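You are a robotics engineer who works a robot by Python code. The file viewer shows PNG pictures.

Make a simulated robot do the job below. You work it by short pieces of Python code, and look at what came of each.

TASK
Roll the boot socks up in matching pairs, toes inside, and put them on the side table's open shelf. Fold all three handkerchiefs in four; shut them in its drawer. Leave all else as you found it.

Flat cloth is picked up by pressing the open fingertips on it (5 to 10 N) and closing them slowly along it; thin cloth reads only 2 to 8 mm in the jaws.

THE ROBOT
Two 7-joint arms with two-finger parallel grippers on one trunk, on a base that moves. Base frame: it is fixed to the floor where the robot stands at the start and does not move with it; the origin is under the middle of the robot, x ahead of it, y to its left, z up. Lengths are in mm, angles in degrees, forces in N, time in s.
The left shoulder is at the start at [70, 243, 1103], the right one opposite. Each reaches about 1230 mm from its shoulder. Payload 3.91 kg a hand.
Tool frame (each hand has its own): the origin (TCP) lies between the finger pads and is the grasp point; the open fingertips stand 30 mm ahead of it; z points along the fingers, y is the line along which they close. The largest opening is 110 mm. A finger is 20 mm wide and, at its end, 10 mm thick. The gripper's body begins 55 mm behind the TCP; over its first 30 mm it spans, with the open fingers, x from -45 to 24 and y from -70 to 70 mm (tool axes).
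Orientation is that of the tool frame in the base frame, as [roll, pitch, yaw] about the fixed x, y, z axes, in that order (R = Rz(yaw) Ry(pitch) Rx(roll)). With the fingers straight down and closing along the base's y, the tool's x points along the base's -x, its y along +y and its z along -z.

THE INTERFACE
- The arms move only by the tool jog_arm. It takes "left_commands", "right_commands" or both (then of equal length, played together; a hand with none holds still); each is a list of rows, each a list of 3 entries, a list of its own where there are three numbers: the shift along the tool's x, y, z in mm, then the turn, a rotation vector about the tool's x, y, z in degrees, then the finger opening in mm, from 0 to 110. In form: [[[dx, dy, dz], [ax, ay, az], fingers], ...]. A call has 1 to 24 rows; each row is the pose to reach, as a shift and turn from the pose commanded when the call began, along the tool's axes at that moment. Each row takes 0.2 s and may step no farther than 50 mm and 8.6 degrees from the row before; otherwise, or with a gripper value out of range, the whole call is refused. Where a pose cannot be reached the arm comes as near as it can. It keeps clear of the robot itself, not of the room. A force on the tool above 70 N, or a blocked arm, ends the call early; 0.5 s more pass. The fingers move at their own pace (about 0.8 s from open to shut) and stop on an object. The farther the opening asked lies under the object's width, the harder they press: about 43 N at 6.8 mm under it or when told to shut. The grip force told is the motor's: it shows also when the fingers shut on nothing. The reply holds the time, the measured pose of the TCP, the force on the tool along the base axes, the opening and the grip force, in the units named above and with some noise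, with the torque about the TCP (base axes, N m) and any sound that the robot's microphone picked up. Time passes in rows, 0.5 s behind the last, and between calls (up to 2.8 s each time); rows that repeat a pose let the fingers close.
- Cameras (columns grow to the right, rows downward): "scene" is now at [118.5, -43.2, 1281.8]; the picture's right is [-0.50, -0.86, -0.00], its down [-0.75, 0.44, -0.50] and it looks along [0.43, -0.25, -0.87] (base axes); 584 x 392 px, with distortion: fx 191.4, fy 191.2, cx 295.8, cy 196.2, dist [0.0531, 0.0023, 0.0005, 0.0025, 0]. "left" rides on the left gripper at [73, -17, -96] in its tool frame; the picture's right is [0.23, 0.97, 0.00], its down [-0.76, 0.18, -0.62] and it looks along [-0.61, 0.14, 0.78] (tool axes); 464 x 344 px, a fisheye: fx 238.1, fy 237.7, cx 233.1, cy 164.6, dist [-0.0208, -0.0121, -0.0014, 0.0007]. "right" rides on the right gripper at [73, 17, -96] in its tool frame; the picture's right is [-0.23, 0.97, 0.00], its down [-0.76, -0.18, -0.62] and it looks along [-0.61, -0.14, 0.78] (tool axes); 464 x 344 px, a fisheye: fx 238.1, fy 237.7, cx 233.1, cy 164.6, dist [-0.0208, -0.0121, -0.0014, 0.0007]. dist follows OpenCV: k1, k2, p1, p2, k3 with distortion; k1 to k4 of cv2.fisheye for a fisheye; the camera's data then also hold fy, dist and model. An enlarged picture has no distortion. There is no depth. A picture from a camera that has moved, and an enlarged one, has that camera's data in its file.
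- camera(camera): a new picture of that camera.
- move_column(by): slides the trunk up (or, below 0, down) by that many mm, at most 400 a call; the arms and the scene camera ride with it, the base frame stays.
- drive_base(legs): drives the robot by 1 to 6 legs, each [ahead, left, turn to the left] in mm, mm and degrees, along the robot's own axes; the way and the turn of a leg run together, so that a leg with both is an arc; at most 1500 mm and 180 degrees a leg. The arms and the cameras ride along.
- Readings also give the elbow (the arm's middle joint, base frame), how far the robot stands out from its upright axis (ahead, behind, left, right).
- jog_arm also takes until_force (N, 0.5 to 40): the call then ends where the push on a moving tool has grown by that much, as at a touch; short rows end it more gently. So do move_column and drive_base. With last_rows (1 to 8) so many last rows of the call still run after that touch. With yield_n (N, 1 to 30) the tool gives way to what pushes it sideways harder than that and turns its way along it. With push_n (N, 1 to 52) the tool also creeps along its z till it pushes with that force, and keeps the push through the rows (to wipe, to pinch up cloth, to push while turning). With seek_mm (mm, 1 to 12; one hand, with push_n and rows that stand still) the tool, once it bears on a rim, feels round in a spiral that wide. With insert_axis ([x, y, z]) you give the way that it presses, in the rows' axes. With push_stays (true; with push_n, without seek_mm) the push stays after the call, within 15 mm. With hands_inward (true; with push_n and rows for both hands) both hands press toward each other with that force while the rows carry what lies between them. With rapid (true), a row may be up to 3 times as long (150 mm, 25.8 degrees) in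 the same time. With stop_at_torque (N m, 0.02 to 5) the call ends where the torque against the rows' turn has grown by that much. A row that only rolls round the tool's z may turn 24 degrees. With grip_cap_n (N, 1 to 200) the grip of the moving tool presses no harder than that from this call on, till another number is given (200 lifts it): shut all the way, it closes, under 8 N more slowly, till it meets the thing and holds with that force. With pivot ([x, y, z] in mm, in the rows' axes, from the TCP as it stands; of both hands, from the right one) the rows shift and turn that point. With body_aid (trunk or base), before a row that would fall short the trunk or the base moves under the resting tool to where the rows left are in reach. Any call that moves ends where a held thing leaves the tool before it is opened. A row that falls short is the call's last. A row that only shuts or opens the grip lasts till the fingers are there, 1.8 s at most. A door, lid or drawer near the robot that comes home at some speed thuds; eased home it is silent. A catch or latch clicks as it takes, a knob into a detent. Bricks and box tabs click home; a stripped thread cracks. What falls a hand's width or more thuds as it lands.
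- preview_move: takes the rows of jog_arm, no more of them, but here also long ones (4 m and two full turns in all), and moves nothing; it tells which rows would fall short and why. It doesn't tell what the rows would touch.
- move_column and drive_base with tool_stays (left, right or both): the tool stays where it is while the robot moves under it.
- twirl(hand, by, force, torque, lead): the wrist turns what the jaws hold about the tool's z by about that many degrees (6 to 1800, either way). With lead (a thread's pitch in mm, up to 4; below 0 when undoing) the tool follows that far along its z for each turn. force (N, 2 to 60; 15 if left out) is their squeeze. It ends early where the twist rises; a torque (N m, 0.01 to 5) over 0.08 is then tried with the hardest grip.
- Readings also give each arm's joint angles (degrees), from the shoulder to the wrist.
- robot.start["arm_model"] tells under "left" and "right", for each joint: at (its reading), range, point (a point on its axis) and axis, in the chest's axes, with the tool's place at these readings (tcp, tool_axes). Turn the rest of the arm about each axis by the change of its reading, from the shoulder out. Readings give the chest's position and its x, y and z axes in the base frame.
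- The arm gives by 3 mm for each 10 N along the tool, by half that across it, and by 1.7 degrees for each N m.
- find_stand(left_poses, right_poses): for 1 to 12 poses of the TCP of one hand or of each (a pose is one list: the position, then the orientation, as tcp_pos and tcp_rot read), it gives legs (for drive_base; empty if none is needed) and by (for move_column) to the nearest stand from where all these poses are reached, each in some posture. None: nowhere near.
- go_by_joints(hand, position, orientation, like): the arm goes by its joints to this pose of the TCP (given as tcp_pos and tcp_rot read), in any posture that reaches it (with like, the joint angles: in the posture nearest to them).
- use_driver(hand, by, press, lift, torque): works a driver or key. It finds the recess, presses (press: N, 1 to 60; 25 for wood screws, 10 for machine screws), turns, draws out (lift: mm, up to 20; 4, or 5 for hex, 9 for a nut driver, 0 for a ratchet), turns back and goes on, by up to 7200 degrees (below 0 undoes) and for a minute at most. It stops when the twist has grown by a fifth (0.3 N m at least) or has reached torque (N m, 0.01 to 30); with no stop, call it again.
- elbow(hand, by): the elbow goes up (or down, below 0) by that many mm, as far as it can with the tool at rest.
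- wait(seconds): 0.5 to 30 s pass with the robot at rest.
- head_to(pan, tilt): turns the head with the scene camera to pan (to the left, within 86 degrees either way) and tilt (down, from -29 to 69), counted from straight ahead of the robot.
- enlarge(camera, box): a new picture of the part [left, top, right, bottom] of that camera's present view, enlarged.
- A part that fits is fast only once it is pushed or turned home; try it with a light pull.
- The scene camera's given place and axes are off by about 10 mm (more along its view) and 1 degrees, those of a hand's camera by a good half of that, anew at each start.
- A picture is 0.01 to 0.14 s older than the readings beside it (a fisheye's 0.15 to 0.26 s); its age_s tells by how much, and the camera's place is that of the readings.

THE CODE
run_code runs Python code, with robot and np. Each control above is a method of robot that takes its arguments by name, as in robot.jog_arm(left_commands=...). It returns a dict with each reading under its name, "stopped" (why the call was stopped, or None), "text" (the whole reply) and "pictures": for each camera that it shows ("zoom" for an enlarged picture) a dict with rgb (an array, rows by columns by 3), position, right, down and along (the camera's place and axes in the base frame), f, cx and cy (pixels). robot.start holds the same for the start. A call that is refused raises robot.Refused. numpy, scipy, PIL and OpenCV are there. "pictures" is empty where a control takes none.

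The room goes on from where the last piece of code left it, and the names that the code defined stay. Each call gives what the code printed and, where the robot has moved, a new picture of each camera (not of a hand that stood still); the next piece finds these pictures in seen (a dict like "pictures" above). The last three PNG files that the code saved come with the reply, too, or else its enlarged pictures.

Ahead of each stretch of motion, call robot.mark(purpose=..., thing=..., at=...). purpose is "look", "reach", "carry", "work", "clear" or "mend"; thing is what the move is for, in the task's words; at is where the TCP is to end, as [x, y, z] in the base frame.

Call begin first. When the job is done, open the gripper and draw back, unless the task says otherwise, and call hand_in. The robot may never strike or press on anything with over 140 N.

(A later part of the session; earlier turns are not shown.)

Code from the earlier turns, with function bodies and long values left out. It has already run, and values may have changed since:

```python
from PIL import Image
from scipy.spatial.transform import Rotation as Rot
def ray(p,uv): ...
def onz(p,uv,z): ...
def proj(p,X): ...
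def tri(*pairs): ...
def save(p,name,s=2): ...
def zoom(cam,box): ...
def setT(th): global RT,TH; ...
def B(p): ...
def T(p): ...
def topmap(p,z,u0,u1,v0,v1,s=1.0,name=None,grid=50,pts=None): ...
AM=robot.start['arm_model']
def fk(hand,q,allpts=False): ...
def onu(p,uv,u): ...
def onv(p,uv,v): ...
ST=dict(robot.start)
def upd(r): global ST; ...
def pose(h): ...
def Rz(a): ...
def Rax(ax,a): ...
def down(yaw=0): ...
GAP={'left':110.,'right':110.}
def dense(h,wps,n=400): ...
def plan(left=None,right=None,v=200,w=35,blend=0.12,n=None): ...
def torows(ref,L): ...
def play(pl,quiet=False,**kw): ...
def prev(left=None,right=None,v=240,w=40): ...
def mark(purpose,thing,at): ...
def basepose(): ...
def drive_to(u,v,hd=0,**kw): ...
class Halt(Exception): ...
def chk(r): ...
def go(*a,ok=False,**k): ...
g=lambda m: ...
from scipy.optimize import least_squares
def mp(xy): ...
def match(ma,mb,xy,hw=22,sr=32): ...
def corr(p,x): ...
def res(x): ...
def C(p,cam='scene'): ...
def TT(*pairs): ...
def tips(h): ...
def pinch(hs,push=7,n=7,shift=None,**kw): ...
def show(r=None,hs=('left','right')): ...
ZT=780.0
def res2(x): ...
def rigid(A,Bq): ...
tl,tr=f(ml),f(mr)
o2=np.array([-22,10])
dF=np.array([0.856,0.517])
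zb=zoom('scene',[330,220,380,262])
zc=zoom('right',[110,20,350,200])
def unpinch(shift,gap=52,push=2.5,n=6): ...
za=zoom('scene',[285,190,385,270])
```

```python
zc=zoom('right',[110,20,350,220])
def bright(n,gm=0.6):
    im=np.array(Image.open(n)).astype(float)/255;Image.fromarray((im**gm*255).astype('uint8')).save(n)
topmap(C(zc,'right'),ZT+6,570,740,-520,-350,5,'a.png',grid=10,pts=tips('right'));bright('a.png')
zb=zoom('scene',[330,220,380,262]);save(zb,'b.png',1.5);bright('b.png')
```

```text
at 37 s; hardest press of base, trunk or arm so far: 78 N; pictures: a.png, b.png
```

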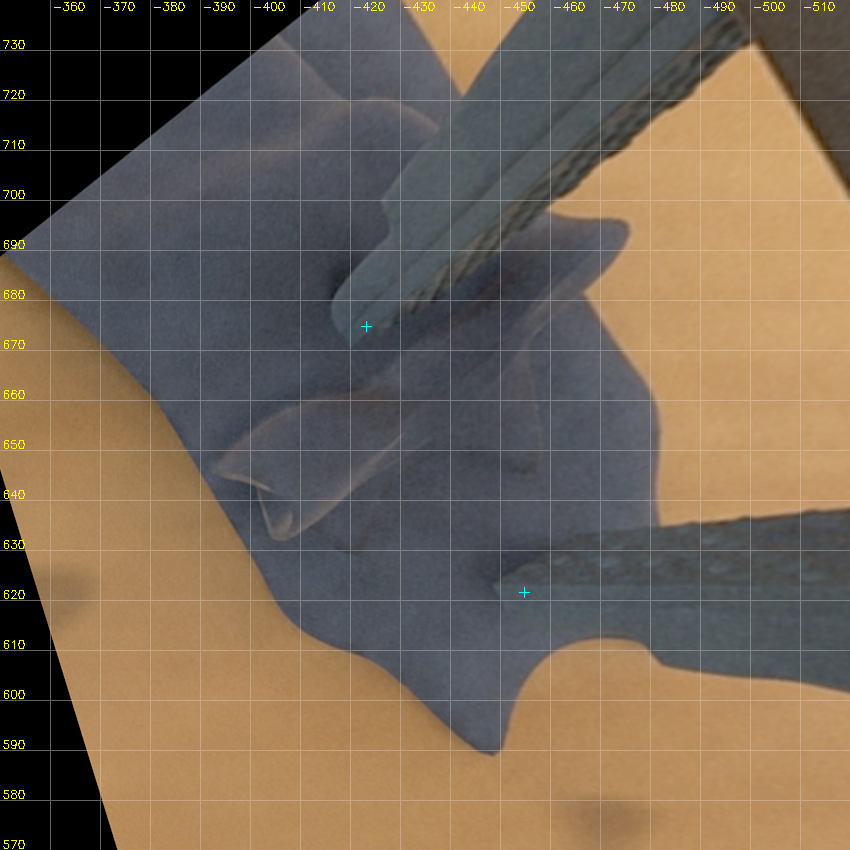

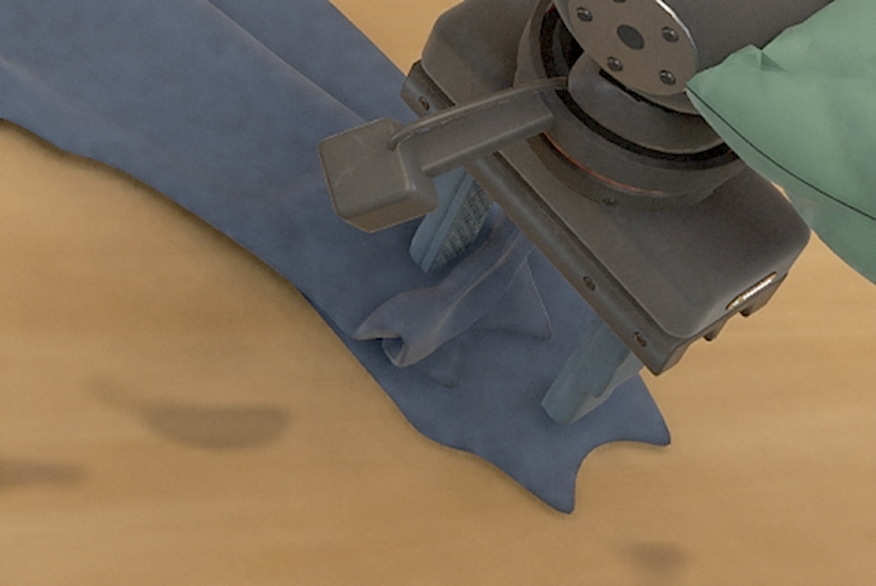

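```python
zc=zoom('left',[120,20,360,220])
topmap(C(zc,'left'),ZT+6,730,870,-280,-120,5,'a.png',grid=10,pts=tips('left'));bright('a.png')
zb=zoom('scene',[290,200,340,235]);save(zb,'b.png',1.5);bright('b.png')
```

```text
at 37 s; hardest press of base, trunk or arm so far: 78 N; pictures: a.png, b.png
```

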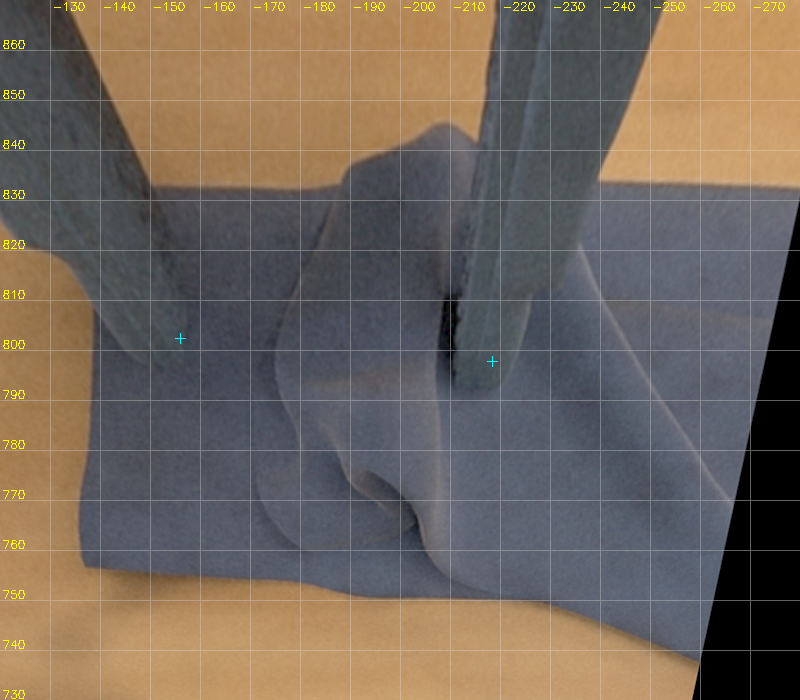

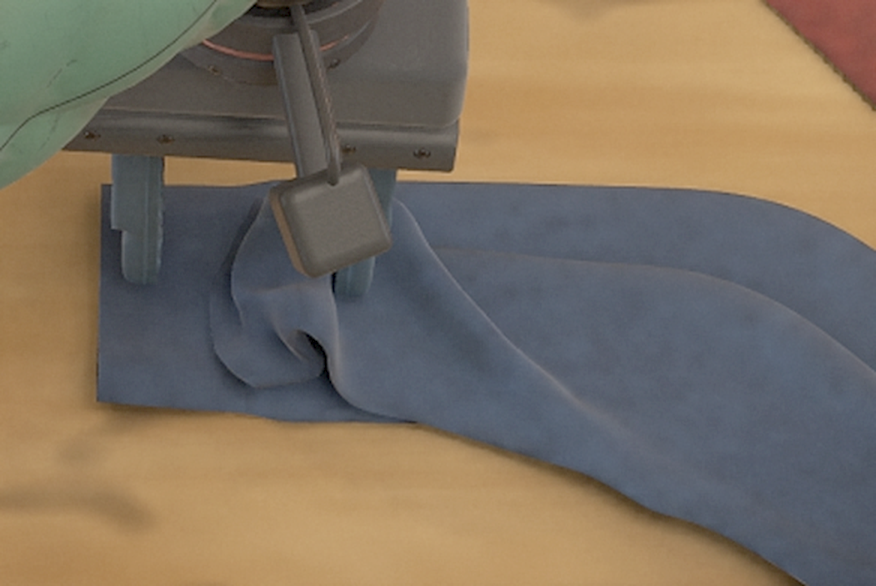

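```python
def chest():
    return np.array(ST['chest position']),np.array(ST['chest axes']).T
def fkT(h,q,allp=False):
    c,M=chest();P,RR,pts=fk(h,q,True)
    out=(T(c+M@P),RT.T@M@RR)
    return out+(np.array([T(c+M@x) for x in pts]),) if allp else out
for h in('left','right'):
    p,R=fkT(h,ST[h+'_joint angles']);p1,R1=pose(h);print(h,p-p1,np.degrees(Rot.from_matrix(R.T@R1).magnitude()))
def forkq(h,p,a,j5,j7,j6=0,q0=(0,20,-50,100)):
    a=np.array(a,float);a/=np.linalg.norm(a)
    def f(x):
        P,R=fkT(h,np.r_[x,j5,j6,j7]);return np.r_[(P-p),(R[:,2]-a)*500]
    s=least_squares(f,np.array(q0,float));q=np.r_[s.x,j5,j6,j7];return q
q=forkq('left',np.array([450,-300,905]),[0.5,-0.86,0],158,166)
P,R,pts=fkT('left',q,True);print(q,P);print(np.round(R,2).tolist());print(pts)
print('roll from camera-down',np.degrees(np.arctan2(-R[2,1]*-1,-R[2,0])))
```

```text
left [-1.7  1.6  3.1] 0.42290195700653216
right [-2.1  1.9  3.3] 0.33697956985980354
[-10.9  24.5 -55.9 118.5 158.    0.  166. ] [ 448.  -294.8  891.9]
[[0.57, 0.65, 0.5], [0.3, 0.4, -0.87], [-0.77, 0.64, 0.04]]
[[ 174.9   18.4 1403.8]
 [ 175.8  105.1 1403.6]
 [ 147.8  172.4 1258.6]
 [ 100.5  301.3  904. ]
 [ 183.2  163.2  872.7]
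 [ 353.  -130.5  885. ]
 [ 380.5 -178.   887. ]]
roll from camera-down 39.845445040244755
at 37 s; hardest press of base, trunk or arm so far: 78 N; pictures: none, as the robot has not moved
```

```python
def ik(h,p,R,q0):
    q0=np.array(q0,float);lo,hi=np.array(AM[h]['range']).T
    def f(q):
        P,RR=fkT(h,q);return np.r_[(P-p),np.degrees(Rot.from_matrix(R.T@RR).as_rotvec())*5,(q-q0)*0.02]
    return least_squares(f,np.clip(q0,lo+.1,hi-.1),bounds=(lo,hi)).x
HULL=np.array([[x,y,z] for x in(-45,24) for y in(-70,70) for z in(-55,-85)]+[[x,y,30] for x in(-10,10) for y in(-65,65)]+[[95,y,z] for y in (-37,37) for z in(-75,-118)])
def jpath(h,qa,qb,n=11):
    for t in np.linspace(0,1,n):
        q=np.array(qa)*(1-t)+np.array(qb)*t;P,R,pts=fkT(h,q,True);H=P+HULL@R.T
        print(round(t,2),'tcp',P.round(),'z',np.round(R[:,2],2).tolist(),'low',H[H[:,2].argmin()].round(),'umax',H[:,0].max().round(),'wrist',pts[5].round(),'elb',pts[3].round())
qF=forkq('left',np.array([450,-300,885]),[0.5,-0.86,0],158,166,0);print(qF)
ql=ik('left',np.array([740,-170,900]),down(-4),ST['left_joint angles']);print(ql)
jpath('left',ql,qF)
```

```text
[-10.8  24.2 -56.  117.2 158.    0.  166. ]
[  31.4   17.1  -52.6  103.7   36.2 -107.9   54.5]
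0.0 tcp [ 740. -170.  900.] z [-0.0, 0.0, -1.0] low [ 735. -104.  870.] umax 790.0 wrist [ 740. -170. 1090.] elb [468. 232. 965.]
0.1 tcp [ 681. -216.  873.] z [-0.15, -0.26, -0.95] low [ 680. -161.  826.] umax 744.0 wrist [ 709. -166. 1054.] elb [435. 238. 946.]
0.2 tcp [ 620. -258.  866.] z [-0.29, -0.5, -0.82] low [ 598. -216.  811.] umax 708.0 wrist [ 675. -163. 1021.] elb [399. 245. 930.]
0.3 tcp [ 566. -292.  877.] z [-0.39, -0.7, -0.6] low [ 521. -266.  826.] umax 672.0 wrist [ 639. -159.  991.] elb [363. 252. 917.]
0.4 tcp [ 523. -316.  899.] z [-0.41, -0.84, -0.35] low [ 504. -226.  861.] umax 633.0 wrist [ 601. -156.  965.] elb [326. 258. 906.]
0.5 tcp [ 496. -329.  924.] z [-0.35, -0.93, -0.09] low [ 578. -297.  878.] umax 593.0 wrist [ 562. -152.  941.] elb [289. 265. 898.]
0.6 tcp [ 483. -333.  943.] z [-0.21, -0.97, 0.12] low [ 538. -267.  861.] umax 584.0 wrist [ 522. -148.  921.] elb [251. 272. 893.]
0.7 tcp [ 479. -329.  951.] z [-0.01, -0.97, 0.24] low [ 483. -267.  849.] umax 579.0 wrist [ 481. -145.  904.] elb [213. 278. 891.]
0.8 tcp [ 478. -320.  942.] z [0.21, -0.94, 0.27] low [ 428. -267.  847.] umax 560.0 wrist [ 439. -141.  891.] elb [175. 285. 892.]
0.9 tcp [ 470. -308.  916.] z [0.39, -0.9, 0.18] low [ 497. -185.  825.] umax 535.0 wrist [ 396. -137.  881.] elb [138. 292. 896.]
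1.0 tcp [ 449. -297.  878.] z [0.5, -0.86, 0.02] low [ 419. -181.  779.] umax 513.0 wrist [ 354. -133.  875.] elb [101. 298. 903.]
at 37 s; hardest press of base, trunk or arm so far: 78 N; pictures: none, as the robot has not moved
```

```python
mark('reach','blue boot socks',[648,-439,813])
p,R=pose('right');Rt=down(-59)@Rax([1,0,0],-2.0)
r=go(right=[(np.r_[p[:2]-1*dF,818],Rt),(np.r_[p[:2]-1*dF,808],Rt)],v=15,until_force=4,ok=True)
p,R=pose('right');print(np.round(R.T@T(ST['right_moment']),3).tolist(),R.T@T(ST['right_force']))
```

```text
STOPPED: stopped in row 5 (right hand): the force on the tool changed by as much as was asked; the commanded pose now lies on the row's line, as far along as the tool got
right t 38.3 p [ 647.9 -439.1  814.5] z [0.03, 0.02, -1.0] y [0.86, 0.51, 0.03] F [-0.3  0.2  2.1] gap 51.9 gf 0.0 q [8, 46, -35, 116, 41, -90, 101] elb [ 246. -754. 1020.]
[-0.017, -0.023, -0.001] [ 0.3 -0.1 -2.1]
at 38 s; hardest press of base, trunk or arm so far: 78 N; pictures: scene, right
```

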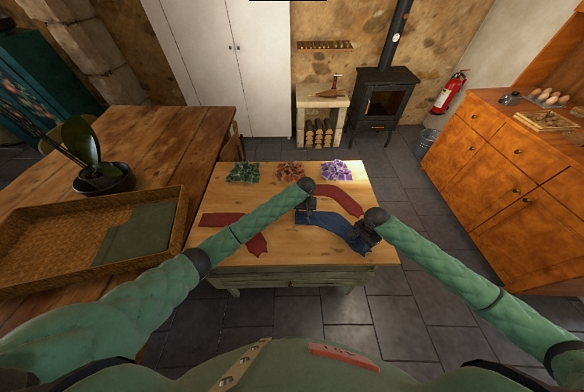

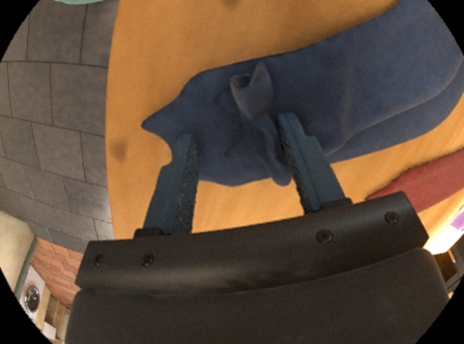

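```python
def pinch(hs,push=7,n=7,shift=None,tilt=None,**kw):
    a={}
    for h in hs:
        g0=GAP[h];gs=[g0]+list(np.linspace(g0,0,n+1)[1:])+[0]
        sh=(shift or {}).get(h,0);tl_=(tilt or {}).get(h,0)
        a[h+'_commands']=[[[0,round(sh*(1-x/g0),2),0],[round(tl_*(1-x/g0),2),0,0],round(float(x),1)] for x in gs];GAP[h]=0
    r=upd(robot.jog_arm(push_n=push,**a,**kw));show(r,hs);chk(r);return r
r=pinch(('right',),push=8,shift={'right':20},tilt={'right':-2})
zb=zoom('scene',[330,220,380,262]);save(zb,'b.png',1.5);bright('b.png')
zc=zoom('right',[110,20,350,200]);save(zc,'c.png',1.5);bright('c.png')
```

```text
right t 40.3 p [ 664.8 -429.   814. ] z [0.06, 0.03, -1.0] y [0.86, 0.51, 0.07] F [-1.7 -0.6  6.7] gap 8.5 gf 6.1 q [9, 44, -35, 114, 40, -89, 100] elb [ 255. -744. 1012.]
at 40 s; hardest press of base, trunk or arm so far: 78 N; pictures: scene, right, b.png, c.png
```

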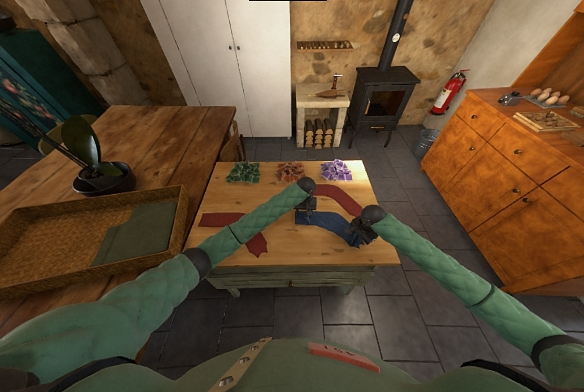

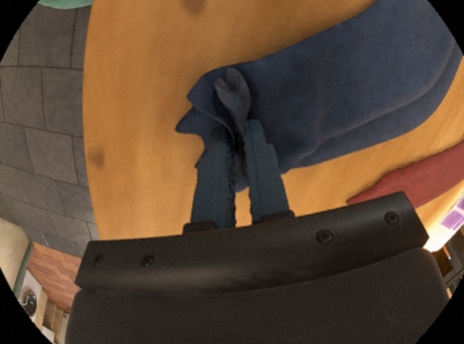

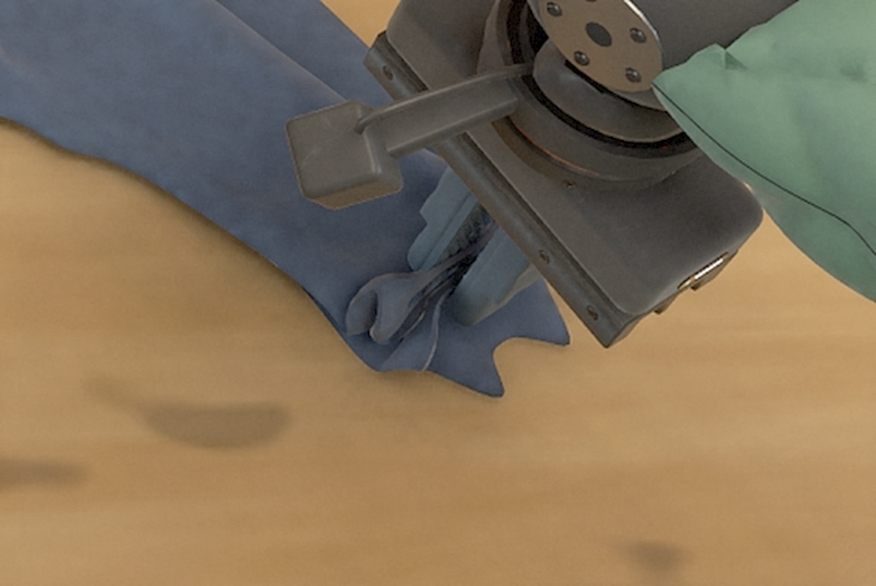

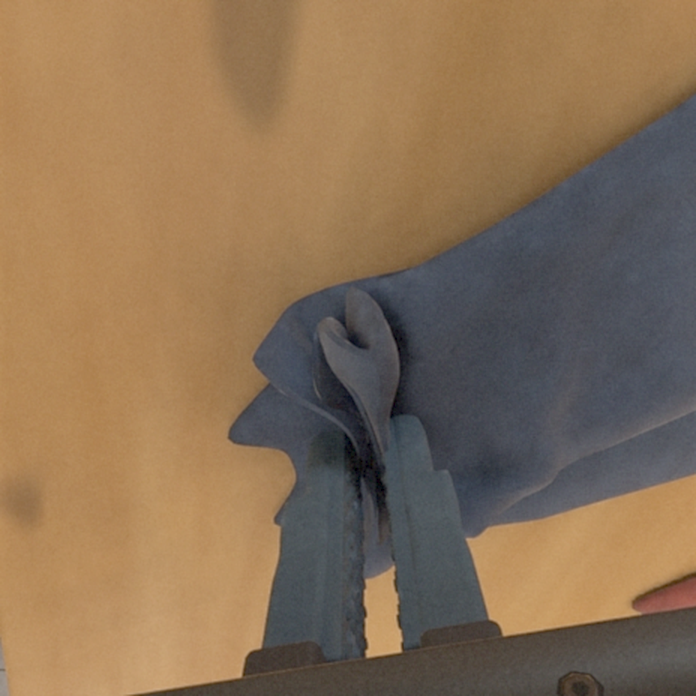

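```python
mark('carry','blue boot socks',[520,-470,1130])
Rw=[([668,-427,835],),([690,-400,940],down(-60)),([630,-425,1090],),([520,-470,1130],)]
Lw=[([798,-186,845],None,60),([740,-150,905],None,70),([650,-100,935],None,80),([610,-90,940],None,85)]
prev(Lw,Rw)
r=go(Lw,Rw,v=170)
zb=zoom('scene',[300,170,440,320]);save(zb,'b.png',1.5);bright('b.png')
```

```text
right hand would fall short: row 21, 22, 23, 24 (row 21: joint 4 at its end (1 is at the shoulder); short by 4.0 mm and 0.0 degrees; the last pose is in reach with the trunk moved by -250.0 mm; with body_aid the robot looks for a place from which the rows are in reach)
  >> right hand out of reach, approached as far as the arm can: row 14 (row 14: joint 4 at its end (1 is at the shoulder); short by 18.0 mm and 0.0 degrees)
left t 44.1 p [612.3 -90.3 939.6] z [0.0, 0.0, -1.0] y [0.07, 1.0, 0.0] F [-0.2  0.  -0.1] gap 84.6 gf 0.0 q [36, 35, -65, 125, 48, -104, 71] elb [ 456.  381. 1038.]
right t 44.1 p [ 541.7 -463.3 1118.9] z [0.0, 0.01, -1.0] y [0.87, 0.5, 0.01] F [ 0.   0.2 -0.3] gap 8.3 gf 6.0 q [28, 71, -38, 145, 74, -98, 123] elb [ 278. -887. 1248.]
at 44 s; hardest press of base, trunk or arm so far: 78 N; pictures: scene, right, left, b.png
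```

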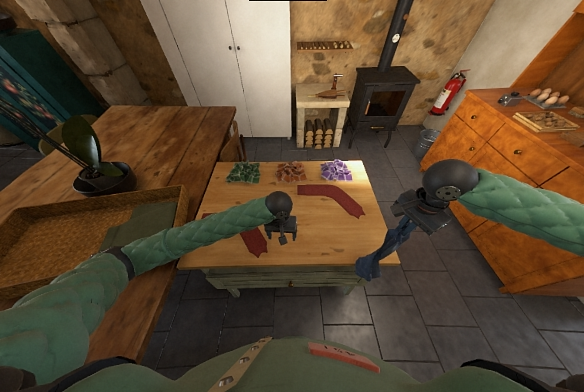

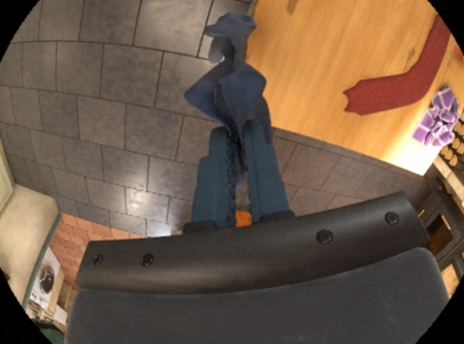

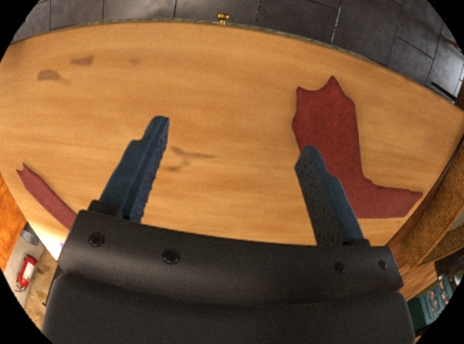

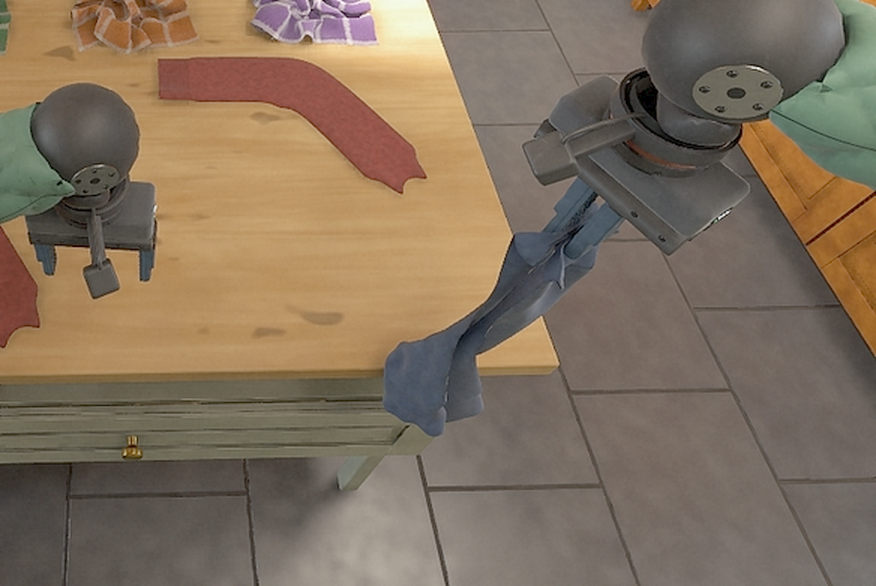

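```python
zb=zoom('scene',[345,205,425,290]);save(zb,'b.png',2);bright('b.png')
zc=zoom('right',[150,0,320,180]);save(zc,'c.png',1.5);bright('c.png')
print(r['text'])
```

```text
t: 44.1
left_tcp_pos: [533.3, -314.0, 939.6]
left_tcp_rot: [179.9, 0.2, 153.7]
left_force: [-0.2, 0.1, -0.1]
left_moment: [0.0, -0.03, 0.0]
left_finger_gap: 84.6
left_gripper_force: 0.0
left_joint angles: [35.8, 34.6, -65.3, 124.9, 47.7, -103.7, 71.3]
left_elbow: [566.0, 181.0, 1038.1]
right_tcp_pos: [327.6, -633.1, 1118.9]
right_tcp_rot: [179.7, -0.2, 98.0]
right_force: [0.1, 0.2, -0.3]
right_moment: [-0.02, 0.01, -0.01]
right_finger_gap: 8.3
right_gripper_force: 6.0
right_joint angles: [28.5, 71.4, -38.0, 144.7, 73.5, -98.2, 123.0]
right_elbow: [-76.0, -927.0, 1248.0]
right hand out of reach, approached as far as the arm can: row 14 (row 14: joint 4 at its end (1 is at the shoulder); short by 18.0 mm and 0.0 degrees)
left joints allow a turn about the tool's z of: [280.0, -110.0]
right joints allow a turn about the tool's z of: [50.0, -290.0]
trunk travel left (down, up): [-849.0, 91.0]
robot x, y, heading: [38.5, -166.0, -22.9]
stands out: [570.0, 270.0, 610.0, 840.0]
chest position: [44.8, -170.5, 1404.6]
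chest axes: [[0.9228, -0.3853, -0.0062], [0.3854, 0.9228, 0.0021], [0.0049, -0.0043, 1.0]]
head pan, tilt: [-0.1, 49.9]
hardest press of base, trunk or arm so far: 78 N
stops so far: 2
at 48 s; hardest press of base, trunk or arm so far: 78 N; pictures: b.png, c.png
```

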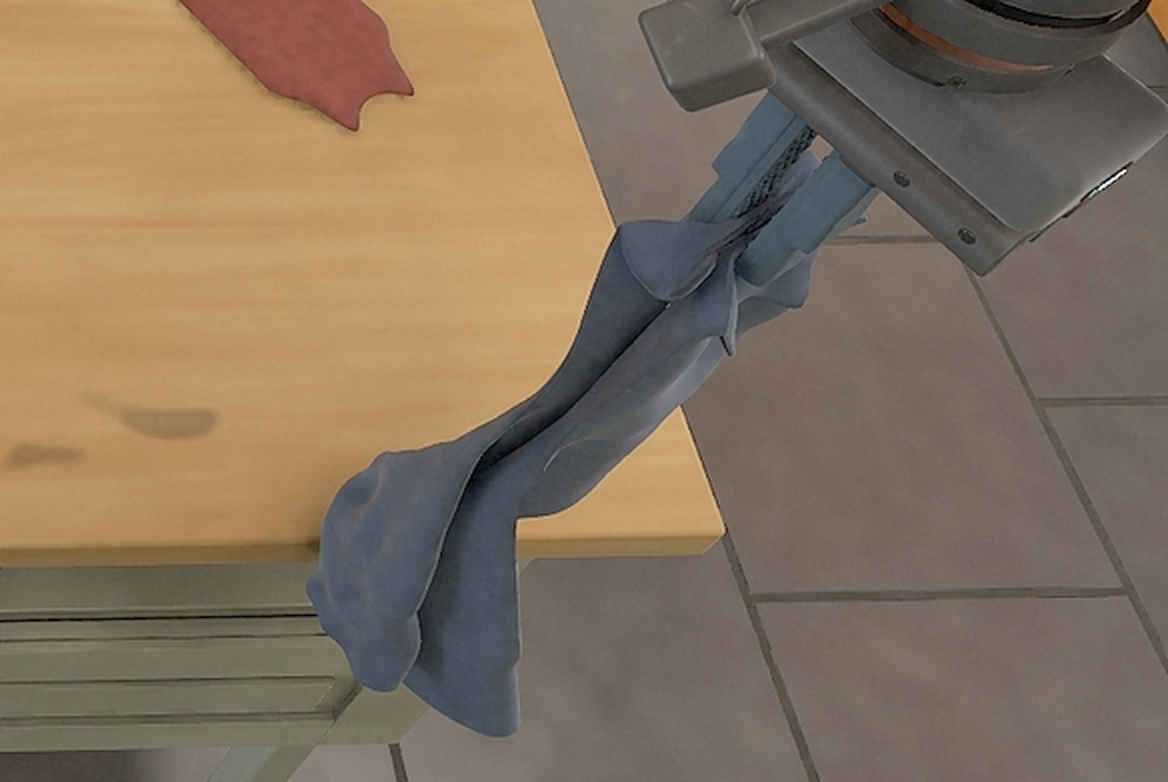

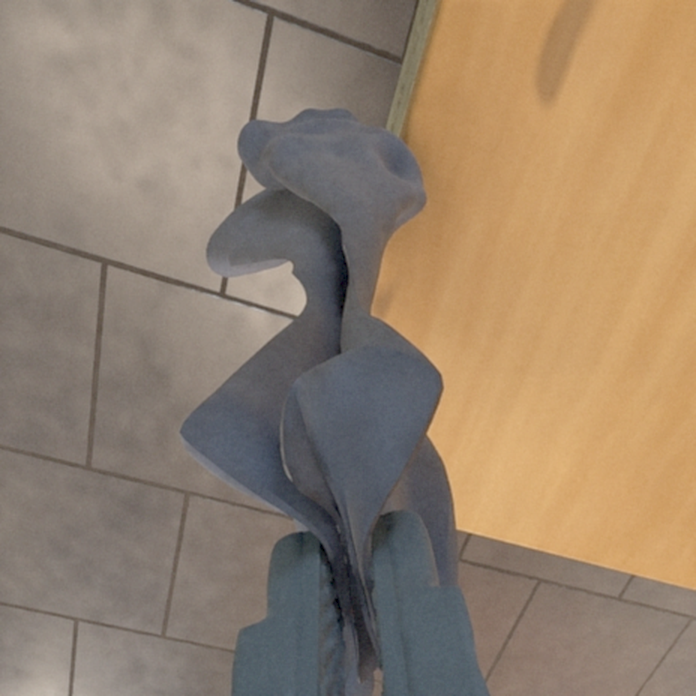

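```python
print(TT((C(zb),(255,368)),(C(zc,'right'),(215/1.5,268/1.5))),TT((C(zb),(192,345)),(C(zc,'right'),(245/1.5,125/1.5))))
qF=forkq('left',np.array([445,-285,885]),[0.5,-0.86,0],159,167,0);print(qF)
jpath('left',ST['left_joint angles'],qF)
```

```text
(array([ 479.1, -486.8,  748. ]), [5.7, 5.7]) (array([ 485.4, -415.1,  796.7]), [3.2, 3.2])
[-11.5  25.7 -55.6 118.3 159.    0.  167. ]
0.0 tcp [610. -88. 942.] z [0.01, -0.0, -1.0] low [605. -22. 911.] umax 660.0 wrist [ 609.  -87. 1132.] elb [ 460.  381. 1035.]
0.1 tcp [ 553. -136.  920.] z [-0.21, -0.23, -0.95] low [550. -79. 875.] umax 622.0 wrist [ 593.  -91. 1100.] elb [ 432.  374. 1010.]
0.2 tcp [ 499. -180.  918.] z [-0.39, -0.45, -0.8] low [ 473. -135.  868.] umax 596.0 wrist [ 574.  -95. 1070.] elb [400. 368. 987.]
0.3 tcp [ 456. -219.  931.] z [-0.51, -0.64, -0.58] low [ 406. -188.  888.] umax 569.0 wrist [ 553.  -98. 1040.] elb [367. 361. 967.]
0.4 tcp [ 428. -251.  953.] z [-0.54, -0.78, -0.31] low [ 411. -157.  923.] umax 541.0 wrist [ 530. -102. 1012.] elb [332. 354. 949.]
0.5 tcp [ 417. -273.  975.] z [-0.46, -0.89, -0.06] low [ 495. -248.  917.] umax 522.0 wrist [ 505. -105.  986.] elb [295. 347. 934.]
0.6 tcp [ 421. -287.  989.] z [-0.29, -0.94, 0.15] low [ 472. -227.  899.] umax 540.0 wrist [ 477. -108.  960.] elb [257. 340. 923.]
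0.7 tcp [ 434. -294.  988.] z [-0.07, -0.96, 0.27] low [ 433. -234.  885.] umax 544.0 wrist [ 448. -111.  937.] elb [218. 333. 914.]
0.8 tcp [ 448. -294.  968.] z [0.16, -0.95, 0.28] low [ 394. -240.  877.] umax 532.0 wrist [ 417. -114.  915.] elb [178. 326. 909.]
0.9 tcp [ 454. -289.  931.] z [0.37, -0.91, 0.19] low [ 479. -169.  835.] umax 521.0 wrist [ 384. -116.  896.] elb [137. 319. 908.]
1.0 tcp [ 444. -283.  881.] z [0.5, -0.86, 0.01] low [ 411. -167.  782.] umax 509.0 wrist [ 349. -119.  878.] elb [ 96. 312. 909.]
at 48 s; hardest press of base, trunk or arm so far: 78 N; pictures: none, as the robot has not moved
```

```python
def goq(h,q,pR=None):
    P,R=pR or fkT(h,q)
    r=upd(robot.go_by_joints(hand=h,position=B(P).round(1).tolist(),orientation=Rot.from_matrix(RT@R).as_euler('xyz',degrees=True).round(2).tolist(),like=[float(x) for x in q]))
    show(r,(h,));chk(r);return r
mark('reach','blue boot socks',[444,-283,881])
r=goq('left',qF)
zb=zoom('scene',[260,190,440,330]);save(zb,'b.png',1.5);bright('b.png')
```

```text
left t 51.7 p [ 443.9 -283.1  881.2] z [0.5, -0.86, 0.01] y [0.68, 0.4, 0.62] F [-0.1 -0.2 -1. ] gap 84.6 gf 0.0 q [-12, 26, -55, 119, 157, 0, 170] elb [ 91. 313. 911.]
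at 52 s; hardest press of base, trunk or arm so far: 78 N; pictures: scene, left, b.png
```

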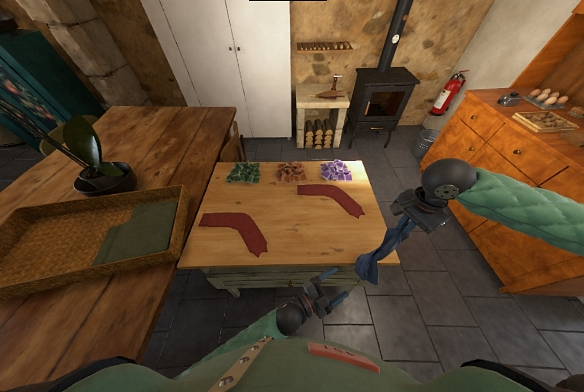

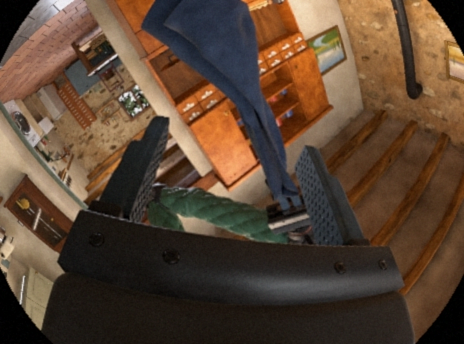

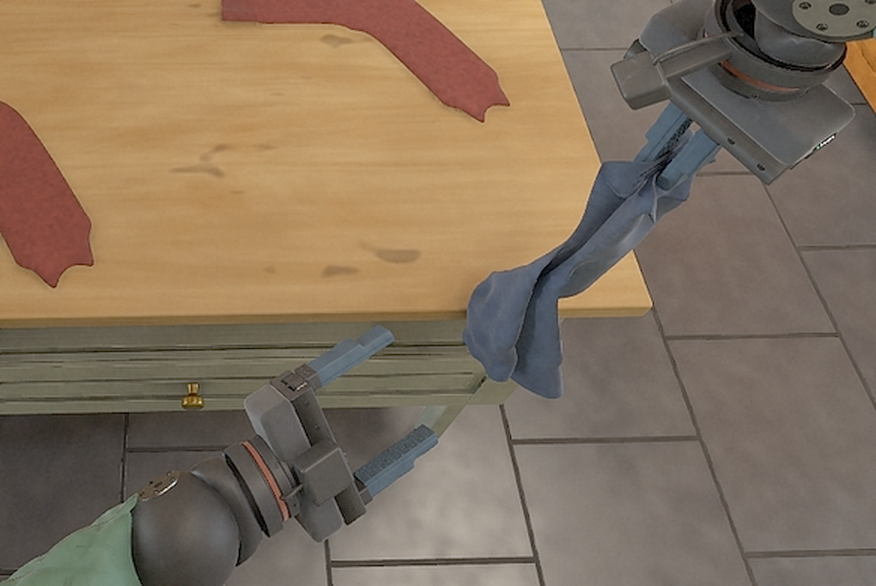

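```python
mark('carry','blue boot socks',[490,-385,936])
Rw=[([512,-452,1075],),([492,-420,980],),([488,-380,936],)]
r=go(right=Rw,v=130)
zb=zoom('scene',[300,240,400,330]);save(zb,'b.png',1.5);bright('b.png')
zc=zoom('left',[60,0,400,240]);save(zc,'c.png',1.5);bright('c.png')
```

```text
>> right hand out of reach, approached as far as the arm can: row 2 (row 2: joint 4 at its end (1 is at the shoulder); short by 18.0 mm and 0.0 degrees)
right t 52.2 p [ 540.  -462.5 1113.9] z [0.0, 0.01, -1.0] y [0.87, 0.5, 0.01] F [ 0.1  0.1 -0.4] gap 8.3 gf 5.9 q [28, 71, -38, 144, 73, -98, 123] elb [ 280. -886. 1244.]
at 53 s; hardest press of base, trunk or arm so far: 78 N; pictures: scene, right, b.png, c.png
```

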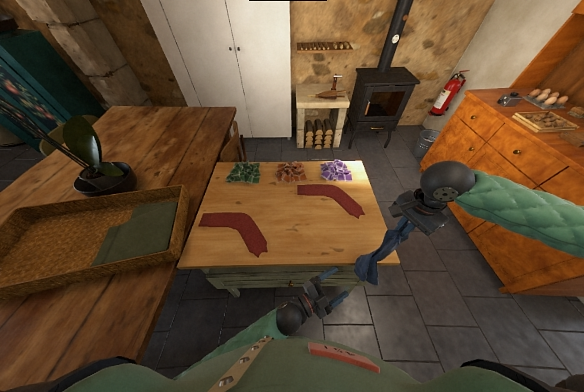

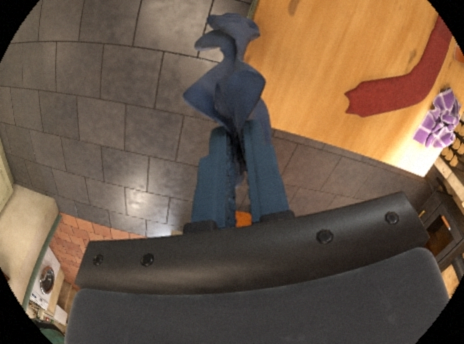

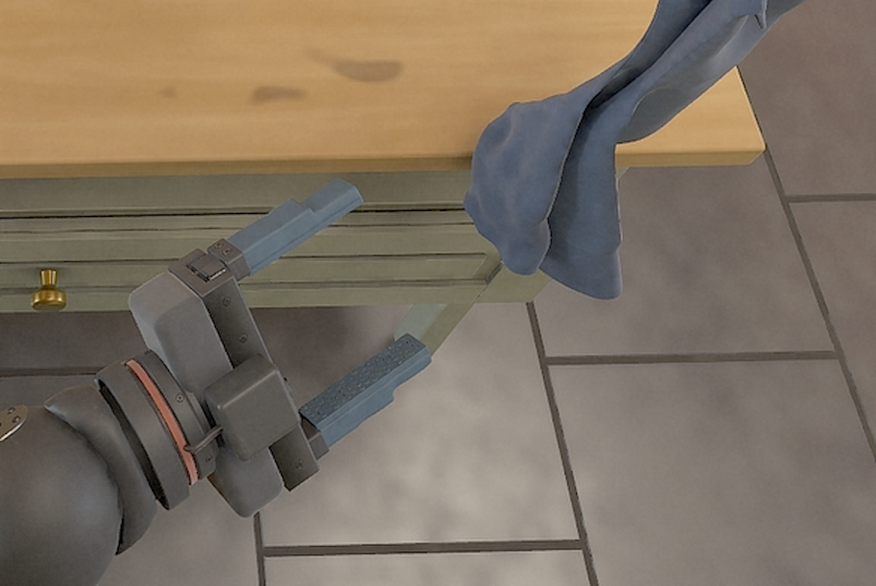

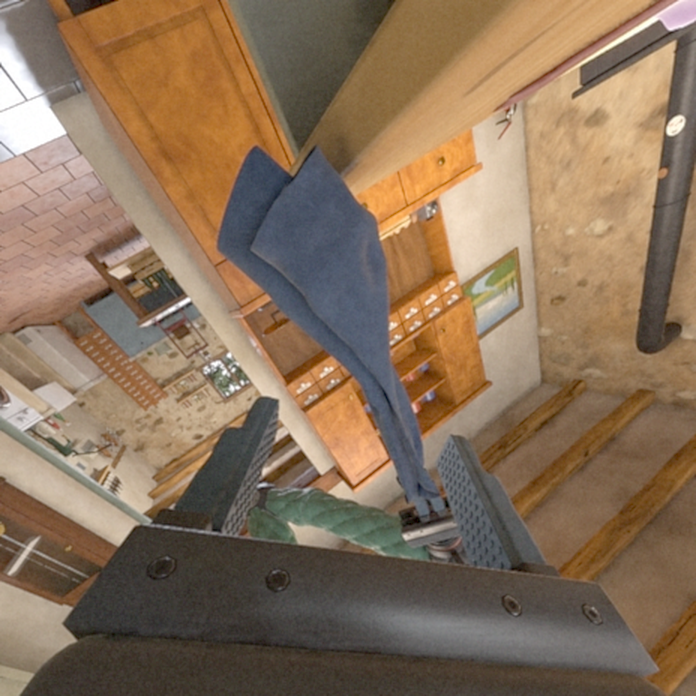

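```python
def go(left=None,right=None,v=200,w=35,blend=0.12,n=None,quiet=False,ok=False,pre=True,**kw):
    pl=plan(left,right,v,w,blend,n)
    if pre:
        N=len(next(iter(pl.values())));idx=np.unique(np.linspace(0,N-1,min(N,24)).round().astype(int))
        t=robot.preview_move(**{h+'_commands':torows(pose(h),[L[i] for i in idx]) for h,L in pl.items()})['text']
        if 'every row is in reach' not in t: raise Halt('preview: '+t)
    r=play(pl,quiet,**kw)
    bad=r['stopped'] or ('out of reach' in r['text'])
    if bad and not ok:
        if quiet: show(r)
        raise Halt(str(bad))
    return r
Rw=[([533,-468,1065],),([505,-445,990],),([488,-380,936],)]
r=go(right=Rw,v=130)
zb=zoom('scene',[300,240,400,330]);save(zb,'b.png',1.5);bright('b.png')
zc=zoom('left',[60,0,400,240]);save(zc,'c.png',1.5);bright('c.png')
```

```text
right t 55.5 p [ 487.1 -380.3  936. ] z [0.0, 0.01, -1.0] y [0.87, 0.5, 0.01] F [ 0.   0.  -0.3] gap 8.3 gf 5.9 q [15, 59, -52, 141, 45, -94, 127] elb [ 263. -829. 1115.]
at 56 s; hardest press of base, trunk or arm so far: 78 N; pictures: scene, right, b.png, c.png
```

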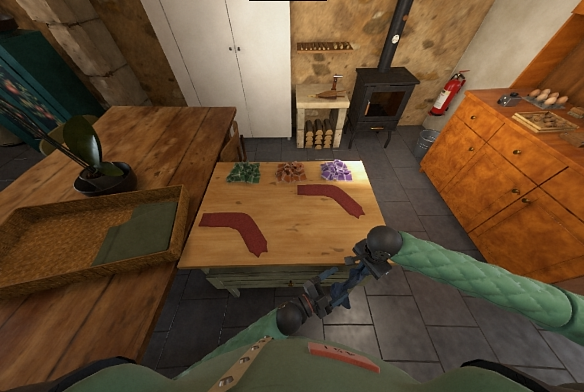

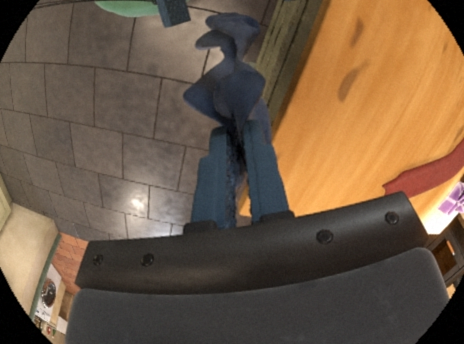

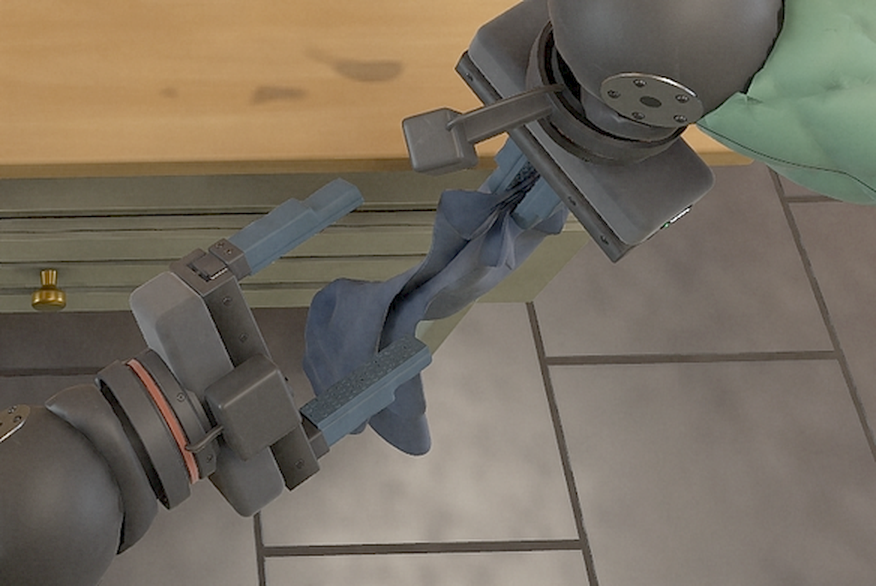

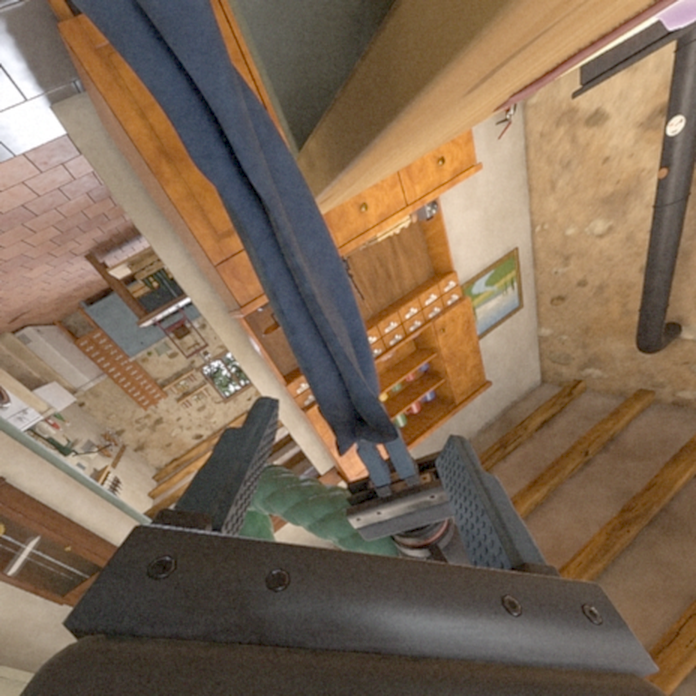

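```python
mark('carry','blue boot socks',[436,-276,936])
r=go(right=[([436,-276,936],)],v=90)
zb=zoom('scene',[290,240,380,320]);save(zb,'b.png',1.5);bright('b.png')
zc=zoom('left',[60,0,400,240]);save(zc,'c.png',1.5);bright('c.png')
```

```text
right t 58.4 p [ 436.3 -276.2  935.7] z [-0.01, 0.01, -1.0] y [0.87, 0.5, -0.0] F [ 0.   0.  -0.2] gap 8.3 gf 6.4 q [16, 45, -61, 143, 37, -105, 136] elb [ 291. -744. 1022.]
at 59 s; hardest press of base, trunk or arm so far: 78 N; pictures: scene, right, b.png, c.png
```

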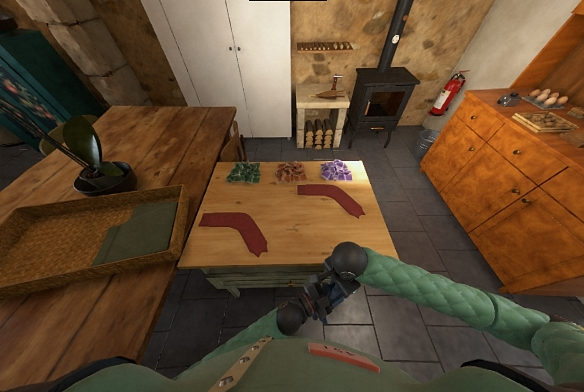

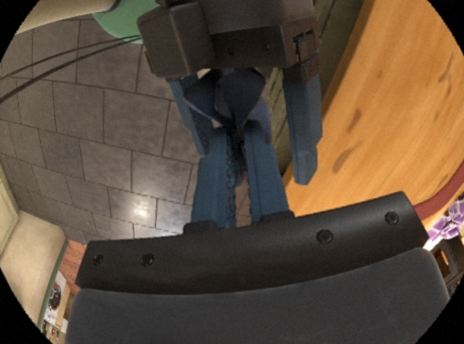

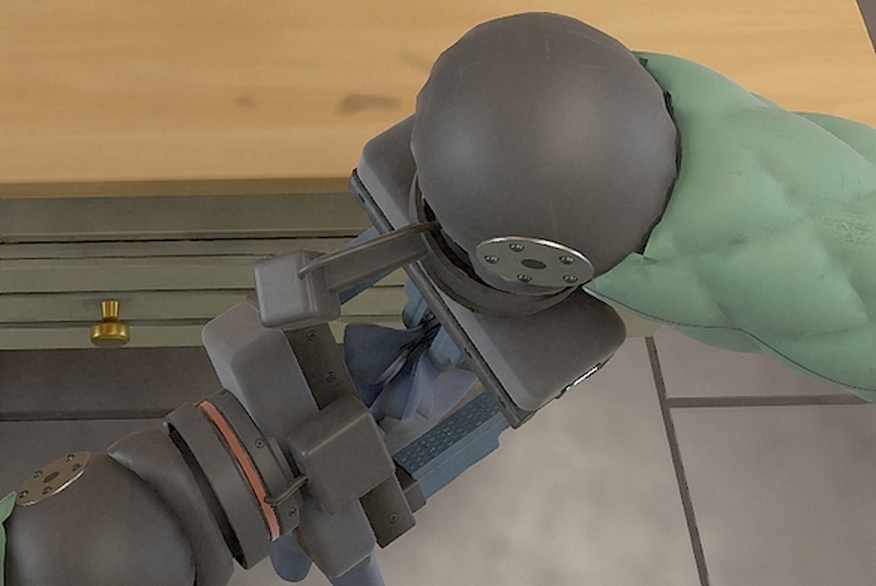

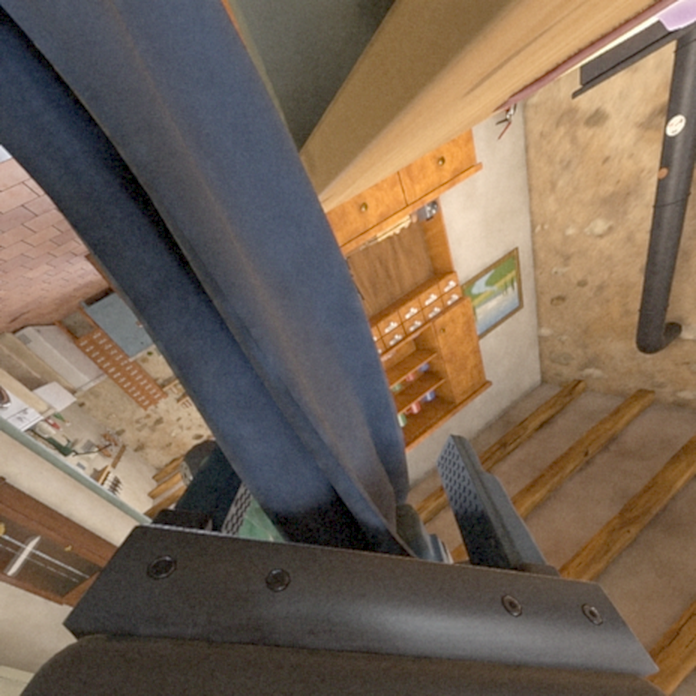

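```python
def grip(h,gaps,**kw):
    r=upd(robot.jog_arm(**{h+'_commands':[[[0,0,0],[0,0,0],float(x)] for x in gaps]},**kw));GAP[h]=gaps[-1];show(r);chk(r);return r
mark('reach','blue boot socks',pose('left')[0])
r=grip('left',[50,25,0,0])
zb=zoom('scene',[300,260,360,315]);save(zb,'b.png',1.5);bright('b.png')
```

```text
left t 60.7 p [ 444.6 -283.2  881.6] z [0.5, -0.86, 0.01] y [0.68, 0.4, 0.62] F [1.6 1.  1.1] gap 4.1 gf 42.9 q [-11, 26, -56, 119, 157, 0, 170] elb [ 94. 313. 910.]
right t 60.7 p [ 436.1 -276.6  935. ] z [-0.01, 0.0, -1.0] y [0.87, 0.5, -0.0] F [-1.8 -1.3 -2.5] gap 8.3 gf 6.3 q [16, 45, -61, 143, 37, -105, 136] elb [ 291. -744. 1022.]
at 61 s; hardest press of base, trunk or arm so far: 78 N; pictures: scene, left, b.png
```

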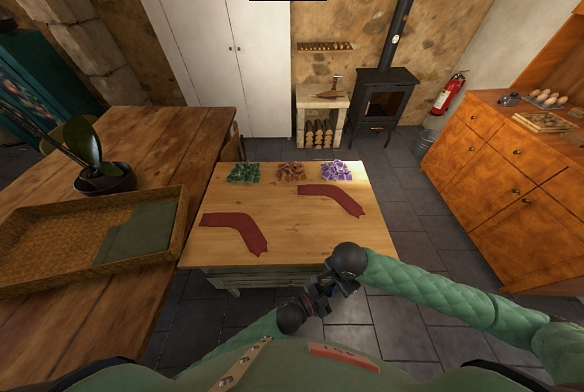

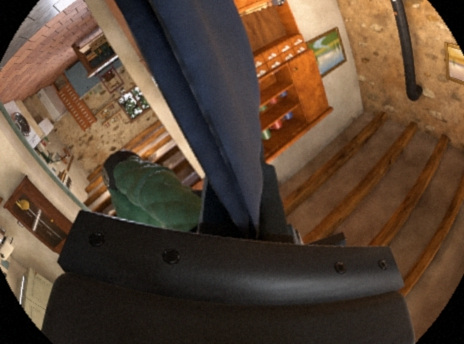

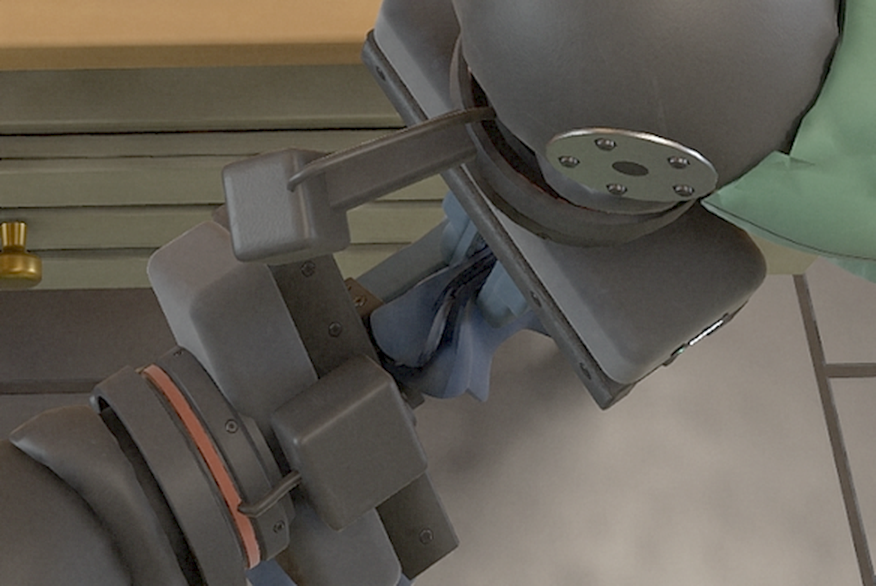

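```python
mark('clear','blue boot socks',[600,-520,950])
r=go(right=[([436,-277,938],None,40),([465,-325,952],None,45),([600,-520,950],None,50)],v=200)
zb=zoom('scene',[290,250,380,330]);save(zb,'b.png',1.5);bright('b.png')
zc=robot.camera(camera='left')['pictures']['left'];save(zc,'c.png',1.5);bright('c.png')
```

```text
right t 63.5 p [ 600.7 -519.5  951.3] z [-0.0, 0.01, -1.0] y [0.87, 0.5, 0.0] F [ 0.1  0.4 -0.1] gap 48.4 gf 0.1 q [19, 69, -44, 128, 60, -85, 110] elb [ 255. -879. 1207.]
at 64 s; hardest press of base, trunk or arm so far: 78 N; pictures: scene, right, b.png, c.png
```

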